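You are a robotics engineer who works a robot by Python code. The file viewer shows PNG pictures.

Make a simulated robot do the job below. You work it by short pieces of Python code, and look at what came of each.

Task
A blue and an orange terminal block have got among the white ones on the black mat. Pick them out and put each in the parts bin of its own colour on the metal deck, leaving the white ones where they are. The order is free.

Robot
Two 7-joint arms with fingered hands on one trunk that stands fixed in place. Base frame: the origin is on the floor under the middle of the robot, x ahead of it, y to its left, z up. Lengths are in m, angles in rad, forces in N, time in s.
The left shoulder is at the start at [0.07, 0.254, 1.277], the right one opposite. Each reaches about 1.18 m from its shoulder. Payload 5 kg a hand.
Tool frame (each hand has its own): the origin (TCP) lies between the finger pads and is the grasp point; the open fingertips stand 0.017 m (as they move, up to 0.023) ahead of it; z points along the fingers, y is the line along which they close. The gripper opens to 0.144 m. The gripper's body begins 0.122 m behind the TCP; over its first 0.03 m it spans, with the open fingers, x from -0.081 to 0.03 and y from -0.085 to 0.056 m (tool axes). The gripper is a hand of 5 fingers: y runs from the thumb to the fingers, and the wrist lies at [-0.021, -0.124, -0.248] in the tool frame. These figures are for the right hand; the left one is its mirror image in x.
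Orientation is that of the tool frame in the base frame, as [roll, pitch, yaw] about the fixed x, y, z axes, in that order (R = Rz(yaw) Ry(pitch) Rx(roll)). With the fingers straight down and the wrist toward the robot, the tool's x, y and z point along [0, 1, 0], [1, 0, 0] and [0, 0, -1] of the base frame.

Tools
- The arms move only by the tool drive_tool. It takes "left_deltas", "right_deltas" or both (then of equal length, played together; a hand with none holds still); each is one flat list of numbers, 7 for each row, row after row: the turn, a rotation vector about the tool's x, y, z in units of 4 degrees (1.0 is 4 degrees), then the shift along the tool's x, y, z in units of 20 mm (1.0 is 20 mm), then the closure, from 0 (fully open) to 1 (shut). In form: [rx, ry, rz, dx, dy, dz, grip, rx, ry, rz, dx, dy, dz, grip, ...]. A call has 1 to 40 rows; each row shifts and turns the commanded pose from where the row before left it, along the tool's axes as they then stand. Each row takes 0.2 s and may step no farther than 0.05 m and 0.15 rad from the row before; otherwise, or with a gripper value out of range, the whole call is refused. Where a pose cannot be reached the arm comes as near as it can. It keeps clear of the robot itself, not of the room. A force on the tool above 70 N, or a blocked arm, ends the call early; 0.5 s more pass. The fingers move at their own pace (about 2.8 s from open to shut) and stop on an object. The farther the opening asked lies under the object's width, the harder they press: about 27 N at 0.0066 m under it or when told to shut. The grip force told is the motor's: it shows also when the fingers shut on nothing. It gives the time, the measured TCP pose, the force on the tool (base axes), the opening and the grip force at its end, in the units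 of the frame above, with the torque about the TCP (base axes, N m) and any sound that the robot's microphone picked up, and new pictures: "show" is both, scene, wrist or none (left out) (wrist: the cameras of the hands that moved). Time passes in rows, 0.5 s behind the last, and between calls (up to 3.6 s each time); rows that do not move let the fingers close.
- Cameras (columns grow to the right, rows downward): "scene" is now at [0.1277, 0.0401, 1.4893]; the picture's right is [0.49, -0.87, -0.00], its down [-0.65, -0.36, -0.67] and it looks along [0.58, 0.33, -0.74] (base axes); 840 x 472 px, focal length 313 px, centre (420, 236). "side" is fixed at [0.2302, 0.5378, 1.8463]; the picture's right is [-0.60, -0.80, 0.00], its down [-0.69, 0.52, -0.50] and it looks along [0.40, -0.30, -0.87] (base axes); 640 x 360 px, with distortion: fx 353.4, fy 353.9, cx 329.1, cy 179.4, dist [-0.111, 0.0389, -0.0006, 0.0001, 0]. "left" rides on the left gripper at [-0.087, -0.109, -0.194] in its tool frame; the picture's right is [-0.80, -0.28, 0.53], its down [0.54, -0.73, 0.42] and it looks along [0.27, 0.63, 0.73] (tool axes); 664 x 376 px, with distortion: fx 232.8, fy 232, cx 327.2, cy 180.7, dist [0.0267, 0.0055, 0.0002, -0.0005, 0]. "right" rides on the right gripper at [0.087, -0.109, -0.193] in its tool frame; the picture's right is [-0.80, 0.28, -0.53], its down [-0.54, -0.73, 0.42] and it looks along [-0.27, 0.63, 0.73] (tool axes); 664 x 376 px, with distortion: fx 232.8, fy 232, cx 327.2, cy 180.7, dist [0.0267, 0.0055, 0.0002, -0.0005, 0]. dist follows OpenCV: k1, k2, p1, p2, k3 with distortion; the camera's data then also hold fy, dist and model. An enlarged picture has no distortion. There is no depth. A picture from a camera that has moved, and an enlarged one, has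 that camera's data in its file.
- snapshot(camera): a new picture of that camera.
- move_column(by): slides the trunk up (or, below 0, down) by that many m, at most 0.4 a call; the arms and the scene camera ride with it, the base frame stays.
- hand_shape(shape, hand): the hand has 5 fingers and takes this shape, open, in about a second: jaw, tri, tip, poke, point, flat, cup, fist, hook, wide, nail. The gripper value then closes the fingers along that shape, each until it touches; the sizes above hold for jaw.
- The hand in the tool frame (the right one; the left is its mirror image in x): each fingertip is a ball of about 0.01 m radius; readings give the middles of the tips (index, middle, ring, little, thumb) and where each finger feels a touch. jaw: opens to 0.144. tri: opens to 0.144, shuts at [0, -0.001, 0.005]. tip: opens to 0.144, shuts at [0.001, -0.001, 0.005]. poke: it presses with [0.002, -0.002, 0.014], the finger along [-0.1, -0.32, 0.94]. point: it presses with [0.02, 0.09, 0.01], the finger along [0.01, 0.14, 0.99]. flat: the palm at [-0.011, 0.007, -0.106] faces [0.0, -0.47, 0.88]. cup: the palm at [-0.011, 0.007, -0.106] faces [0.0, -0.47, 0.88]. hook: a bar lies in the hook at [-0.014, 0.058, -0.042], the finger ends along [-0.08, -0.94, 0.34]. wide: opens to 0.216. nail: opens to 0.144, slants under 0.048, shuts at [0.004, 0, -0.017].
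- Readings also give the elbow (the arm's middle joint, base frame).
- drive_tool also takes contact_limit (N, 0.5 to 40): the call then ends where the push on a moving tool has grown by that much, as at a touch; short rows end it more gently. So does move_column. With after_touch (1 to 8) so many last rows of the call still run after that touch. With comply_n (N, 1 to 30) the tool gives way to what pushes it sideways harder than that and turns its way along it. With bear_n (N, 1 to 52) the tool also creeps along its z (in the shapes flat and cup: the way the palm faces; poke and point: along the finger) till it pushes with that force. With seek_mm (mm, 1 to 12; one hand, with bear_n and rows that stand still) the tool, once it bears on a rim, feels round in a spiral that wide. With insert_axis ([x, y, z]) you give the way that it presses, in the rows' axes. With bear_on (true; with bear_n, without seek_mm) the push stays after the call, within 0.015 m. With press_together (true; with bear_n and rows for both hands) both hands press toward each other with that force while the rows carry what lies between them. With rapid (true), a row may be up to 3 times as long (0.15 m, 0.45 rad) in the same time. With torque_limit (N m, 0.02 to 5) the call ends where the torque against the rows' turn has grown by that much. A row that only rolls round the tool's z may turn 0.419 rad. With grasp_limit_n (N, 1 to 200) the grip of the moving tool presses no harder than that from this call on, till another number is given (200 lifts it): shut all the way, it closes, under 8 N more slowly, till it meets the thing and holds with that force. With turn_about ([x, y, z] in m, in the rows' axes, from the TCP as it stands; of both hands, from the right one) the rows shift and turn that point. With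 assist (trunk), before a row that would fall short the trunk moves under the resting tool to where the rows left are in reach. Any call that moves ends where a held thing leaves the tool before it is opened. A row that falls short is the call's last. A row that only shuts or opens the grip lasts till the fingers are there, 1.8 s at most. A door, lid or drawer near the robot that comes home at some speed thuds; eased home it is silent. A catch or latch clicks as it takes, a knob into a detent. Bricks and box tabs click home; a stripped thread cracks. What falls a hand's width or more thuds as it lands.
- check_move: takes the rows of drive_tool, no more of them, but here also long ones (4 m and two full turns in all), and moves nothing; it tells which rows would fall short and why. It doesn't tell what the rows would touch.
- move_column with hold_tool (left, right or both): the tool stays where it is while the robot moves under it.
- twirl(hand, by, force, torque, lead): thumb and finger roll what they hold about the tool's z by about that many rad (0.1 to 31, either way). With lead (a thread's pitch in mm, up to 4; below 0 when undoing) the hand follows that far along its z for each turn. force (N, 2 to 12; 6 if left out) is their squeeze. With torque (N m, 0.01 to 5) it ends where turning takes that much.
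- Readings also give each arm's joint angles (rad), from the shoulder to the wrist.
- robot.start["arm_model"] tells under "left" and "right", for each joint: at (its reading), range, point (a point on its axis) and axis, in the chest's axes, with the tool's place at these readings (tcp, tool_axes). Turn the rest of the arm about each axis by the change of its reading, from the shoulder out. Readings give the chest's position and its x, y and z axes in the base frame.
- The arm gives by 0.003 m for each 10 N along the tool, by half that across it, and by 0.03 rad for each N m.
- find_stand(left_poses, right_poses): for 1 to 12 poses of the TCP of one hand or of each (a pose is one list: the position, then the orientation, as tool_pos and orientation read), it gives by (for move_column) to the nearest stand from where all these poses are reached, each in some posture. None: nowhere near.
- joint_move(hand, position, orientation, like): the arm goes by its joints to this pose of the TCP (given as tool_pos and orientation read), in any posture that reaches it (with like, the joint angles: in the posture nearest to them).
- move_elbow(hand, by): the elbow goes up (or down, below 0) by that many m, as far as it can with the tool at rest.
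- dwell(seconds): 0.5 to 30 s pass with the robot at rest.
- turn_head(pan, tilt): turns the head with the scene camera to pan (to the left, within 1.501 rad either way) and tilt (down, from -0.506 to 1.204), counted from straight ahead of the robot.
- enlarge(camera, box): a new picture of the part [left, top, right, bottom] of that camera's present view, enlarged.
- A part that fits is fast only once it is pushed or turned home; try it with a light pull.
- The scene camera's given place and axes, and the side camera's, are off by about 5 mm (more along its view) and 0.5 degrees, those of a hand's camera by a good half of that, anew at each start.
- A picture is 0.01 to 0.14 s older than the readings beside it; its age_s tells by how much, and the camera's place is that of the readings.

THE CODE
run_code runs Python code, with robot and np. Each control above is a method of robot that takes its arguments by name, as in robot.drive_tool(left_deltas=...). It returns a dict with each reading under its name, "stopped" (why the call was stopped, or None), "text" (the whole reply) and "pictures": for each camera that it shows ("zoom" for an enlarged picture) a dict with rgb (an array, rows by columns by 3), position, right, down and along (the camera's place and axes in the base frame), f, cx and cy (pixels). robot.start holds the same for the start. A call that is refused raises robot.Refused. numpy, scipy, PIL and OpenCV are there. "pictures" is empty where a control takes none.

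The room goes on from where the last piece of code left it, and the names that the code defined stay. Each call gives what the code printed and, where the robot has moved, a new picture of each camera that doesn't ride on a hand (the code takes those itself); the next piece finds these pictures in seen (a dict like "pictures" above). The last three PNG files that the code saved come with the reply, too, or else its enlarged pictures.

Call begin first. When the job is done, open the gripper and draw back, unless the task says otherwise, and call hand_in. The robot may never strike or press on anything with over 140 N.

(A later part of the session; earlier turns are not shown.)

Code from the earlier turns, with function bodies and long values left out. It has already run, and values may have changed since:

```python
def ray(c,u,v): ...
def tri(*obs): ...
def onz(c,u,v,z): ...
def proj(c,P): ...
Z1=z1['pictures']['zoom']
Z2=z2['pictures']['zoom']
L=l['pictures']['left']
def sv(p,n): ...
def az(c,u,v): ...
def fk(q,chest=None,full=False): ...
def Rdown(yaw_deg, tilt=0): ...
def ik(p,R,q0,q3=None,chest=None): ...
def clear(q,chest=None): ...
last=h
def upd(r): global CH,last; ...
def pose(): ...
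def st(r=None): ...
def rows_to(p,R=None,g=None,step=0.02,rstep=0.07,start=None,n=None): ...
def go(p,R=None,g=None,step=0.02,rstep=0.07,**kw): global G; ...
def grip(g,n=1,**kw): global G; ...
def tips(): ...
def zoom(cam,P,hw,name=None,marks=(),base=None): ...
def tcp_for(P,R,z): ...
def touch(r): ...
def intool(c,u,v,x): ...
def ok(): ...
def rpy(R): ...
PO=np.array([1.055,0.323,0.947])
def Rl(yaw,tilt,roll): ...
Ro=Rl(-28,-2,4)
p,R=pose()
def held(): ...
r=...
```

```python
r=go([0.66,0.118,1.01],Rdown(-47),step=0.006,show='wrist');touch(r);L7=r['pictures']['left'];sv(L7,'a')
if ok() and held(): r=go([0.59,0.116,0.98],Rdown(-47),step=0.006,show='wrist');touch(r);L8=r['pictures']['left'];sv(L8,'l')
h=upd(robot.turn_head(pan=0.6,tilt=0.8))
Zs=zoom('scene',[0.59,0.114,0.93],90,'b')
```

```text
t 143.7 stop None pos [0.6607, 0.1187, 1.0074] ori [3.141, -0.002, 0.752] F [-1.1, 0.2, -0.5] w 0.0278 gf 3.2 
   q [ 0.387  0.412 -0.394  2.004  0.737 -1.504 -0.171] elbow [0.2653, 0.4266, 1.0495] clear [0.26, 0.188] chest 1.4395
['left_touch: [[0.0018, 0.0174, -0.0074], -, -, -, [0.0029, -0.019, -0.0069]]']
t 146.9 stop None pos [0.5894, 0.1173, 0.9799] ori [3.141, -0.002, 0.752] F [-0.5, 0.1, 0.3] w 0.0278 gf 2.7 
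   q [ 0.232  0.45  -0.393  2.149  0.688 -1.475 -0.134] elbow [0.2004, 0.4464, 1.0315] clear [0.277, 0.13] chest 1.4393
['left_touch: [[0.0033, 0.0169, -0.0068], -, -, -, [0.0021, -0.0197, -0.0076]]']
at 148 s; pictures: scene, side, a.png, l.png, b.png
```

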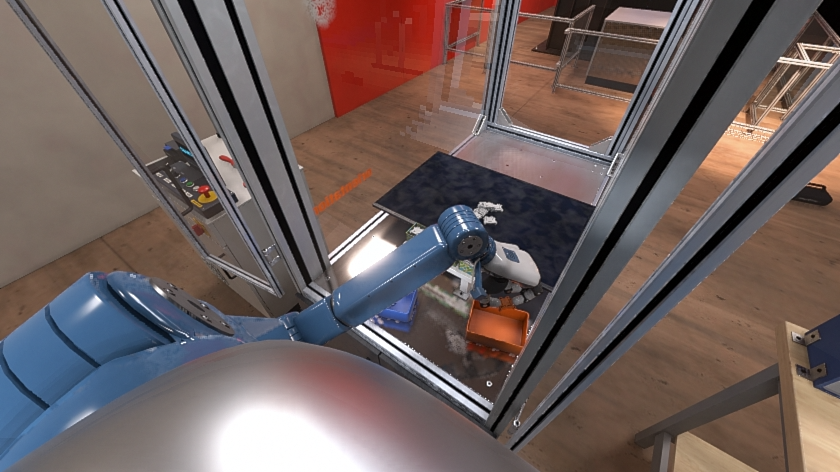

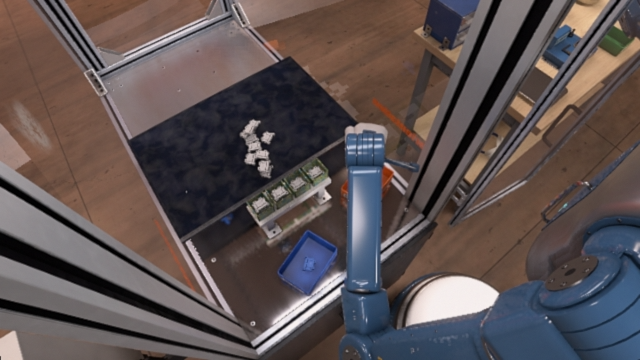

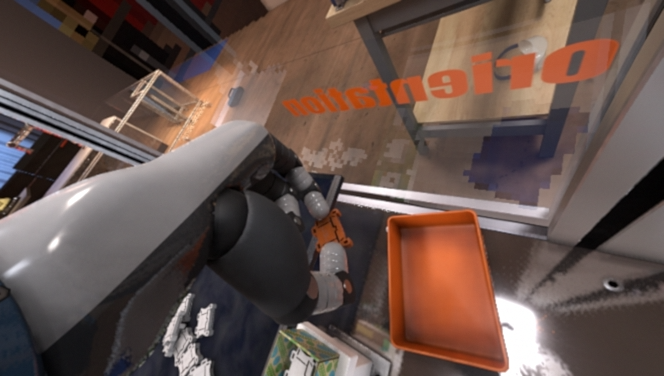

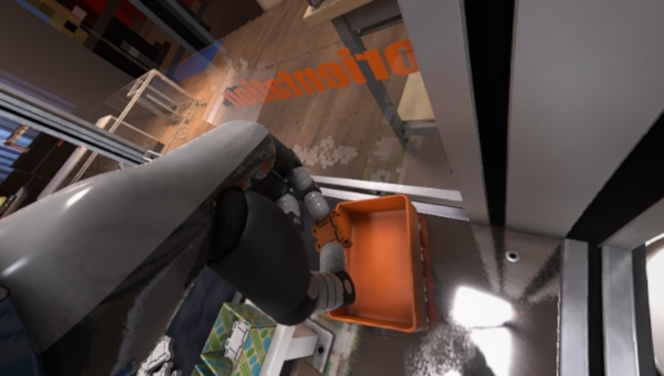

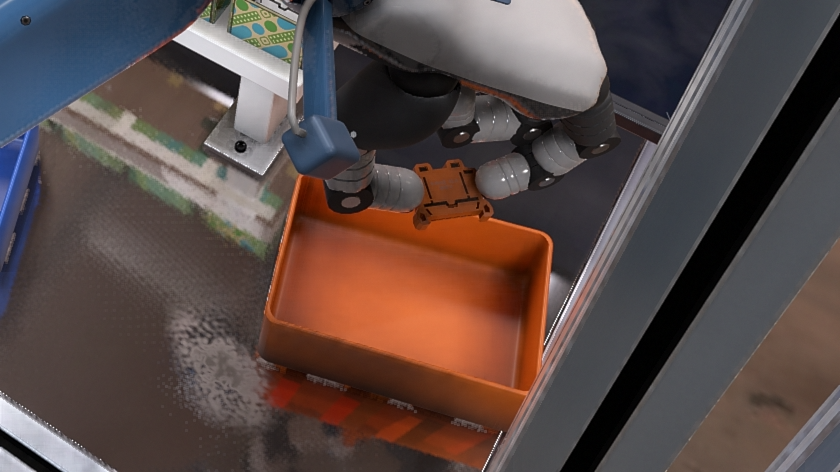

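```python
X=np.array([onz(L7,u,v,0.895) for u,v in [(388,217),(477,209),(508,373),(390,345)]]);print(X,X.mean(0))
d=(X[0]+X[1]-X[2]-X[3]);print(np.degrees(np.arctan2(d[1],d[0])))
print(np.array([onz(Zs,u,v,0.895) for u,v in [(553,234),(264,318)]]).mean(0))
CO=X.mean(0)+[0.003,-0.005,0]
Rq=Rdown(-48)
r=go([CO[0],CO[1],0.92],Rq,step=0.005)
r=go([CO[0],CO[1],0.885],Rq,step=0.003,contact_limit=2.5,show='wrist');touch(r);sv(r['pictures']['left'],'l')
Zs=zoom('scene',[0.59,0.114,0.89],70,'b')
```

```text
[[0.6551 0.0649 0.895 ]
 [0.5543 0.0336 0.895 ]
 [0.5146 0.1781 0.895 ]
 [0.6138 0.2071 0.895 ]] [0.5845 0.1209 0.895 ]
-74.2236722555591
[0.5874 0.1118 0.895 ]
t 151.1 stop None pos [0.5872, 0.116, 0.9189] ori [3.14, -0.003, 0.733] F [0.6, 0.4, 1.2] w 0.0278 gf 2.8 
   q [ 0.162  0.449 -0.415  2.073  0.656 -1.353 -0.209] elbow [0.1723, 0.4415, 1.0224] clear [0.291, 0.126] chest 1.4386
t 153.8 stop None pos [0.5883, 0.1151, 0.8861] ori [-3.141, -0.003, 0.734] F [0.0, 0.0, -0.9] w 0.0278 gf 3.3 
   q [ 0.138  0.447 -0.431  2.021  0.642 -1.286 -0.241] elbow [0.1591, 0.4426, 1.0195] clear [0.295, 0.127] chest 1.4386
['left_touch: [[0.0031, 0.0163, -0.0061], -, -, -, [0.0026, -0.0188, -0.0071]]']
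at 154 s; pictures: scene, side, l.png, b.png
```

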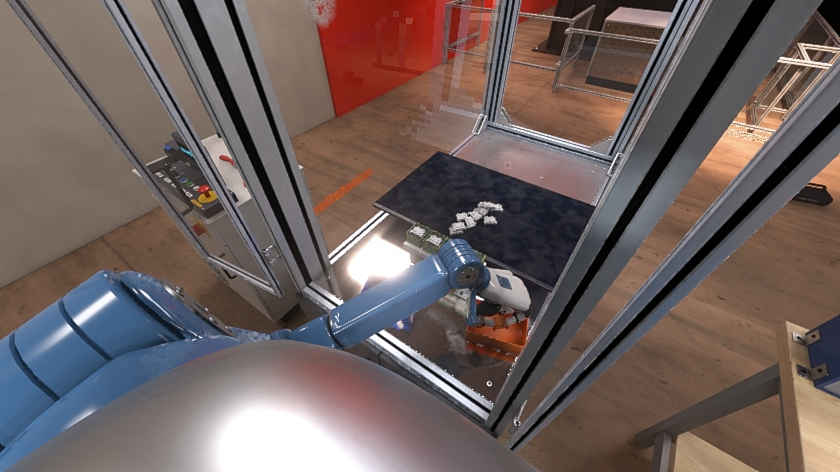

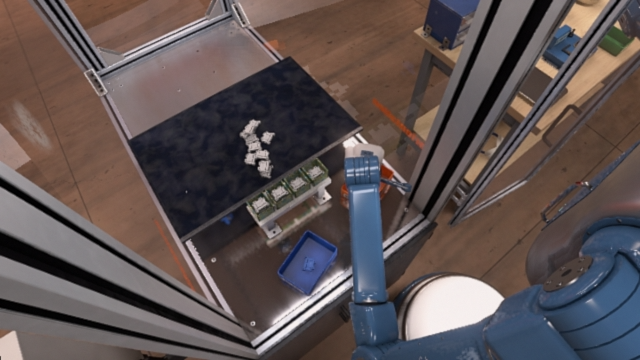

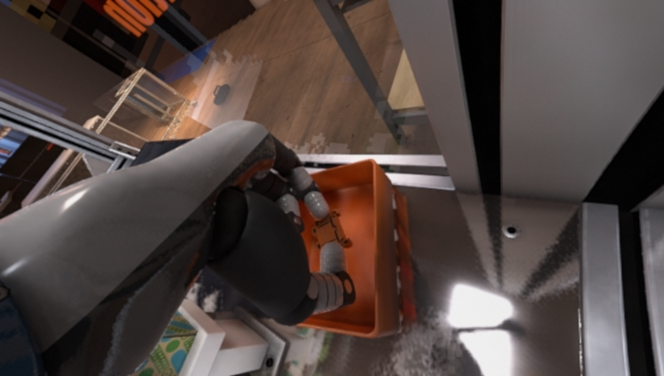

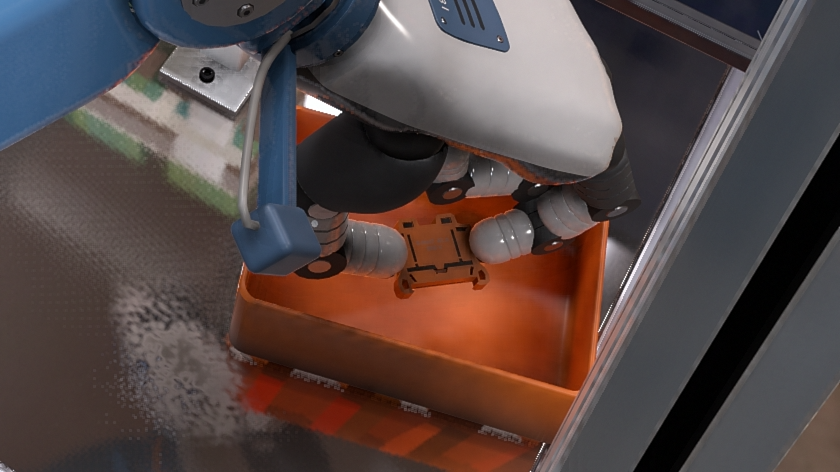

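```python
r=go([CO[0]-0.001,CO[1],0.866],Rq,step=0.002,contact_limit=2);touch(r)
if r['stopped']:
    p,R=pose();r=go(p+[0,0,0.004],Rq,step=0.002);touch(r)
if last['left_tool_pos'][2]<0.885:
    r=grip(0.70,3);touch(r)
    Zs=zoom('scene',[0.59,0.114,0.89],70,'a')
    p,R=pose()
    r=go(p+[0,0,0.09],Rq,step=0.006,show='wrist');touch(r);sv(r['pictures']['left'],'l')
Zs=zoom('scene',[0.59,0.114,0.89],70,'b')
```

```text
t 156.4 stop None pos [0.5855, 0.1148, 0.867] ori [-3.137, 0.005, 0.731] F [0.7, 0.5, -0.1] w 0.0278 gf 2.8 
   q [ 0.119  0.447 -0.436  1.993  0.642 -1.25  -0.257] elbow [0.1524, 0.4432, 1.0159] clear [0.298, 0.125] chest 1.4386
['left_touch: [[0.003, 0.0171, -0.0068], -, -, -, [0.002, -0.0196, -0.0074]]']
0.7 None 0.0417 0.0 [[-0.0019, 0.0323, -0.016], [0.0115, -0.0056, -0.0677], [0.0358, -0.01, -0.0791], [0.0517, -0.0113, -0.0869], [-0.0011, -0.0332, -0.0185]] [0.5842, 0.1155, 0.8662] [0.1, 0.4, 0.8]
[]
t 161.8 stop None pos [0.5851, 0.1155, 0.9556] ori [-3.139, -0.002, 0.733] F [-0.6, 0.5, 0.7] w 0.0417 gf 0.0 
   q [ 0.201  0.457 -0.407  2.128  0.679 -1.424 -0.168] elbow [0.1842, 0.4465, 1.0295] clear [0.282, 0.125] chest 1.4388
[]
at 162 s; pictures: scene, side, a.png, l.png, b.png
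```

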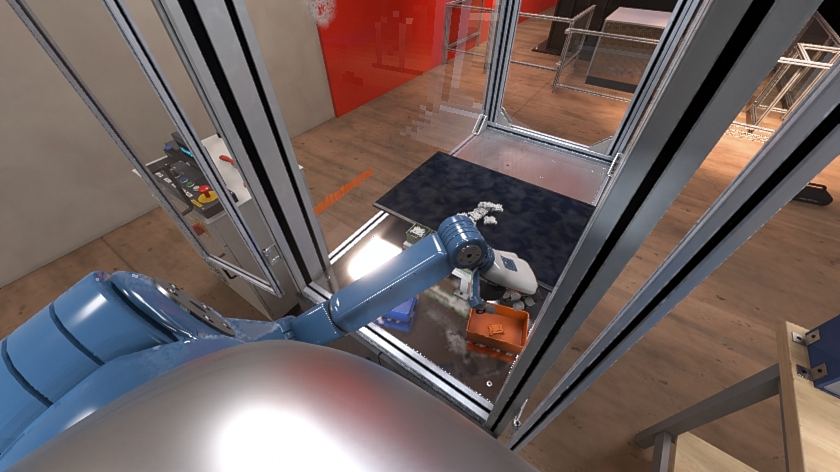

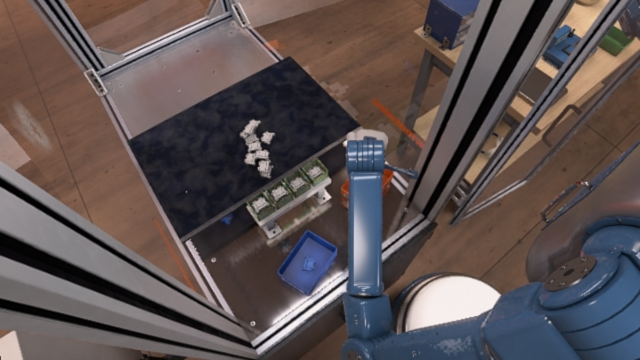

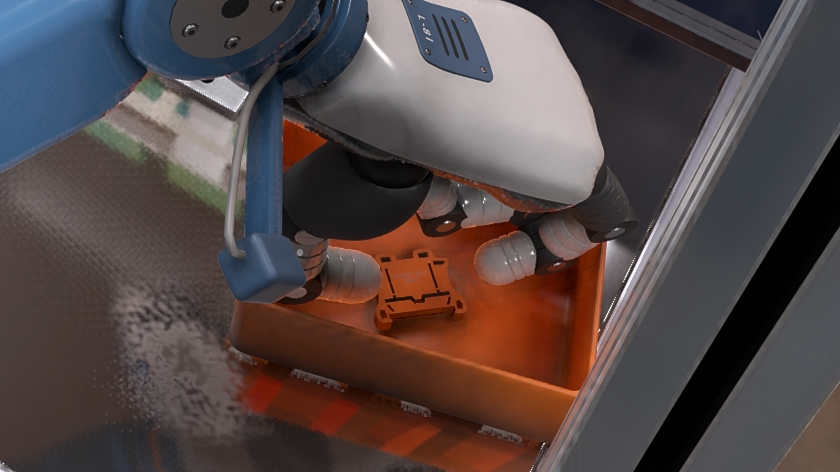

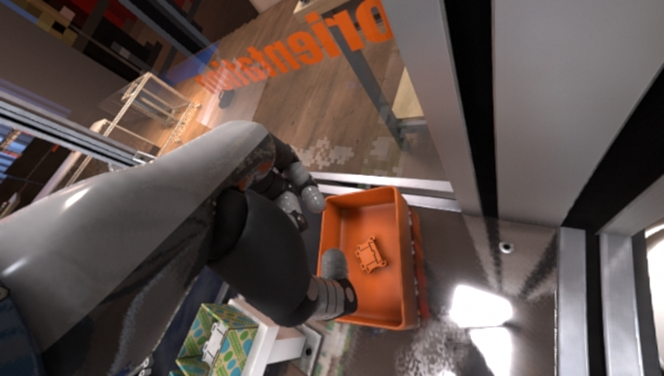

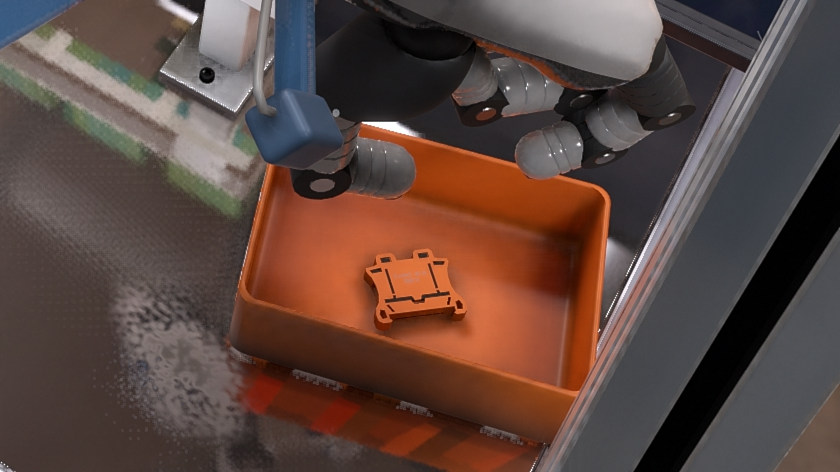

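```python
r=go([0.585,0.13,1.08],Rq,step=0.012)
if ok(): r=go([0.57,0.30,1.11],Rdown(-30),step=0.015)
if ok(): r=go([0.52,0.42,1.12],Rdown(-15),step=0.015)
r=grip(0.0,2)
r=upd(robot.hand_shape(shape='jaw',hand='left'));st()
h=upd(robot.turn_head(pan=0.5,tilt=0.8))
sv(robot.enlarge(camera='side',box=[130,50,410,310])['pictures']['zoom'],'a')
sv(Z2,'b')
Zs=zoom('scene',[0.70,0.30,0.9],170,'c')
```

```text
t 164.4 stop None pos [0.5837, 0.1297, 1.0807] ori [-3.139, -0.002, 0.733] F [-0.4, -0.5, -0.1] w 0.0417 gf 0.1 
   q [ 0.368  0.469 -0.34   2.251  0.813 -1.667 -0.049] elbow [0.253, 0.4568, 1.0566] clear [0.244, 0.133] chest 1.4389
t 167.4 stop None pos [0.5708, 0.3014, 1.1085] ori [3.133, 0.007, 1.045] F [0.3, -0.8, -0.1] w 0.0417 gf 0.0 
   q [ 0.182  0.641  0.042  2.318  0.909 -1.669  0.023] elbow [0.1717, 0.5351, 1.0746] clear [0.188, 0.284] chest 1.4386
t 169.6 stop None pos [0.5202, 0.4195, 1.1205] ori [-3.14, 0.002, 1.31] F [0.7, -0.2, 0.1] w 0.042 gf 0.1 
   q [-0.049  0.689  0.387  2.375  0.934 -1.686  0.073] elbow [0.0883, 0.5638, 1.0879] clear [0.166, 0.39] chest 1.4392
0.0 None 0.1314 0.0 [[0.0001, 0.081, 0.0042], [0.0115, -0.0056, -0.0677], [0.0358, -0.01, -0.0791], [0.0515, -0.0123, -0.0871], [0.0003, -0.0828, 0.003]] [0.5198, 0.4196, 1.1207] [0.3, 0.1, -0.7]
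t 176.3 stop None pos [0.52, 0.4195, 1.1205] ori [-3.139, 0.0, 1.307] F [-0.2, 0.3, 0.2] w 0.1302 gf 0.1 
   q [-0.049  0.691  0.386  2.375  0.935 -1.688  0.073] elbow [0.0876, 0.564, 1.0843] clear [0.166, 0.39] chest 1.4392
at 178 s; pictures: scene, side, a.png, b.png, c.png
```

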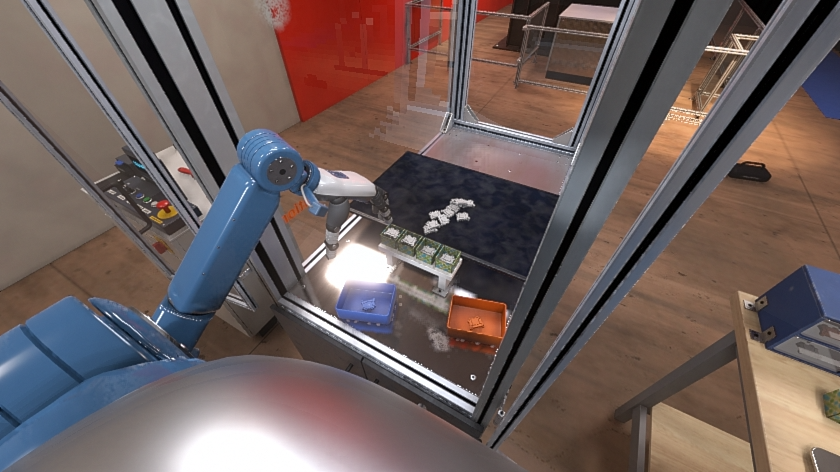

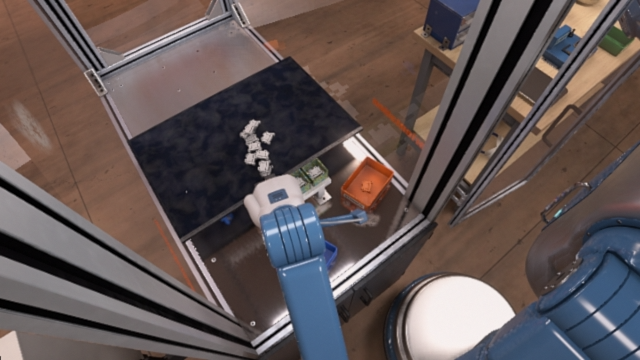

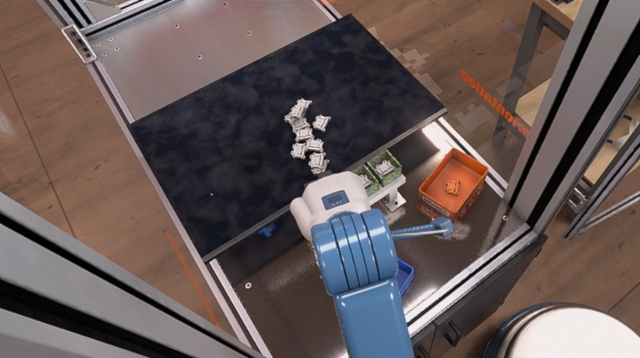

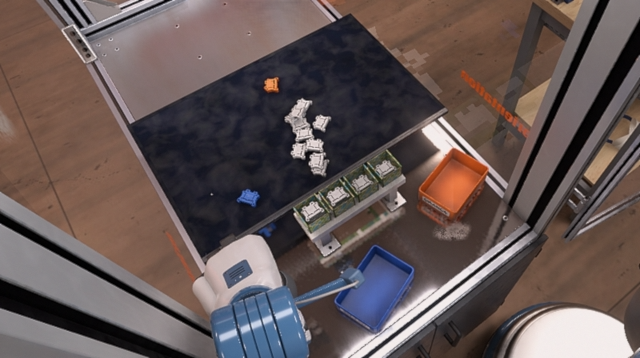

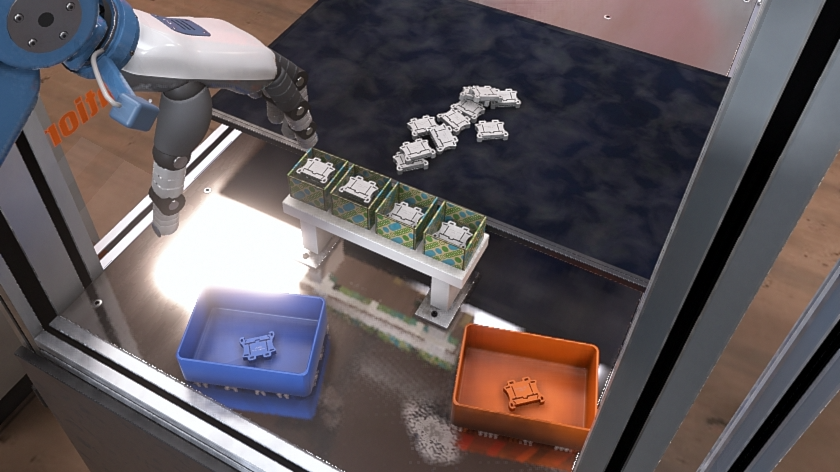

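```python
print(tri((Z2,267,231),(L,376,168)))
sv(robot.enlarge(camera='side',box=[200,200,260,240])['pictures']['zoom'],'a')
Zs=zoom('scene',[0.74,0.52,0.836],50,'b',marks=[onz(Z2,267,231,0.836)])
r=upd(robot.dwell(seconds=2));st();touch(r)
```

```text
(array([0.7957, 0.5315, 0.7837]), [0.0027, 0.0027])
t 182.8 stop None pos [0.5199, 0.4194, 1.1207] ori [-3.139, 0.0, 1.308] F [-0.3, 0.0, 0.2] w 0.135 gf 0.0 
   q [-0.049  0.691  0.386  2.377  0.934 -1.688  0.075] elbow [0.0876, 0.564, 1.0843] clear [0.167, 0.39] chest 1.4392
[]
at 183 s; pictures: scene, side, a.png, b.png
```

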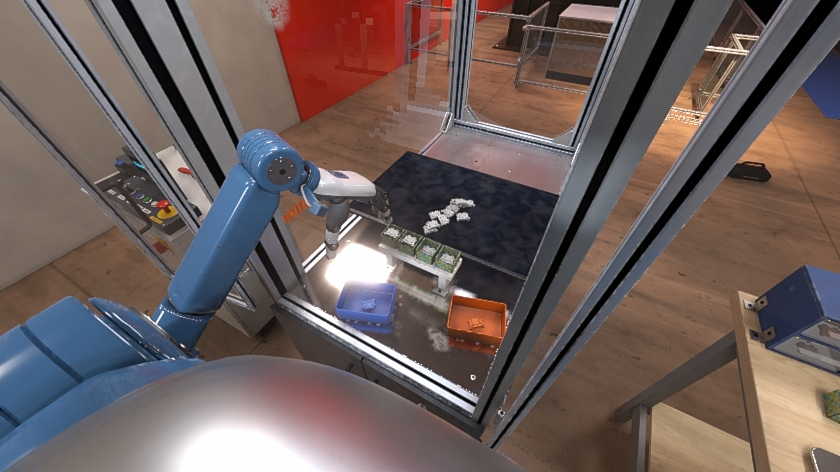

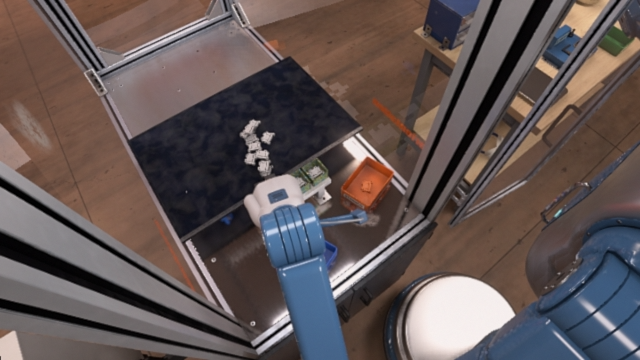

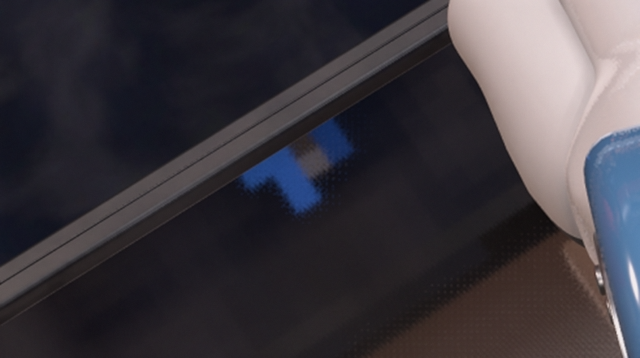

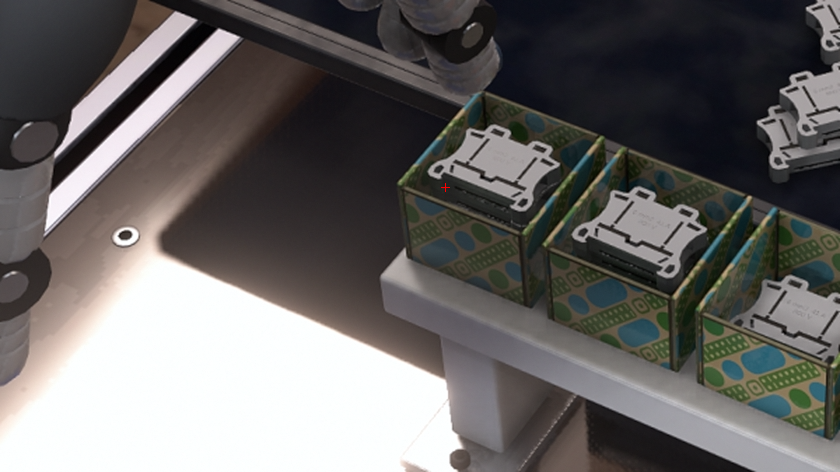

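Request:
hand_in()

```text
Handed in.
```

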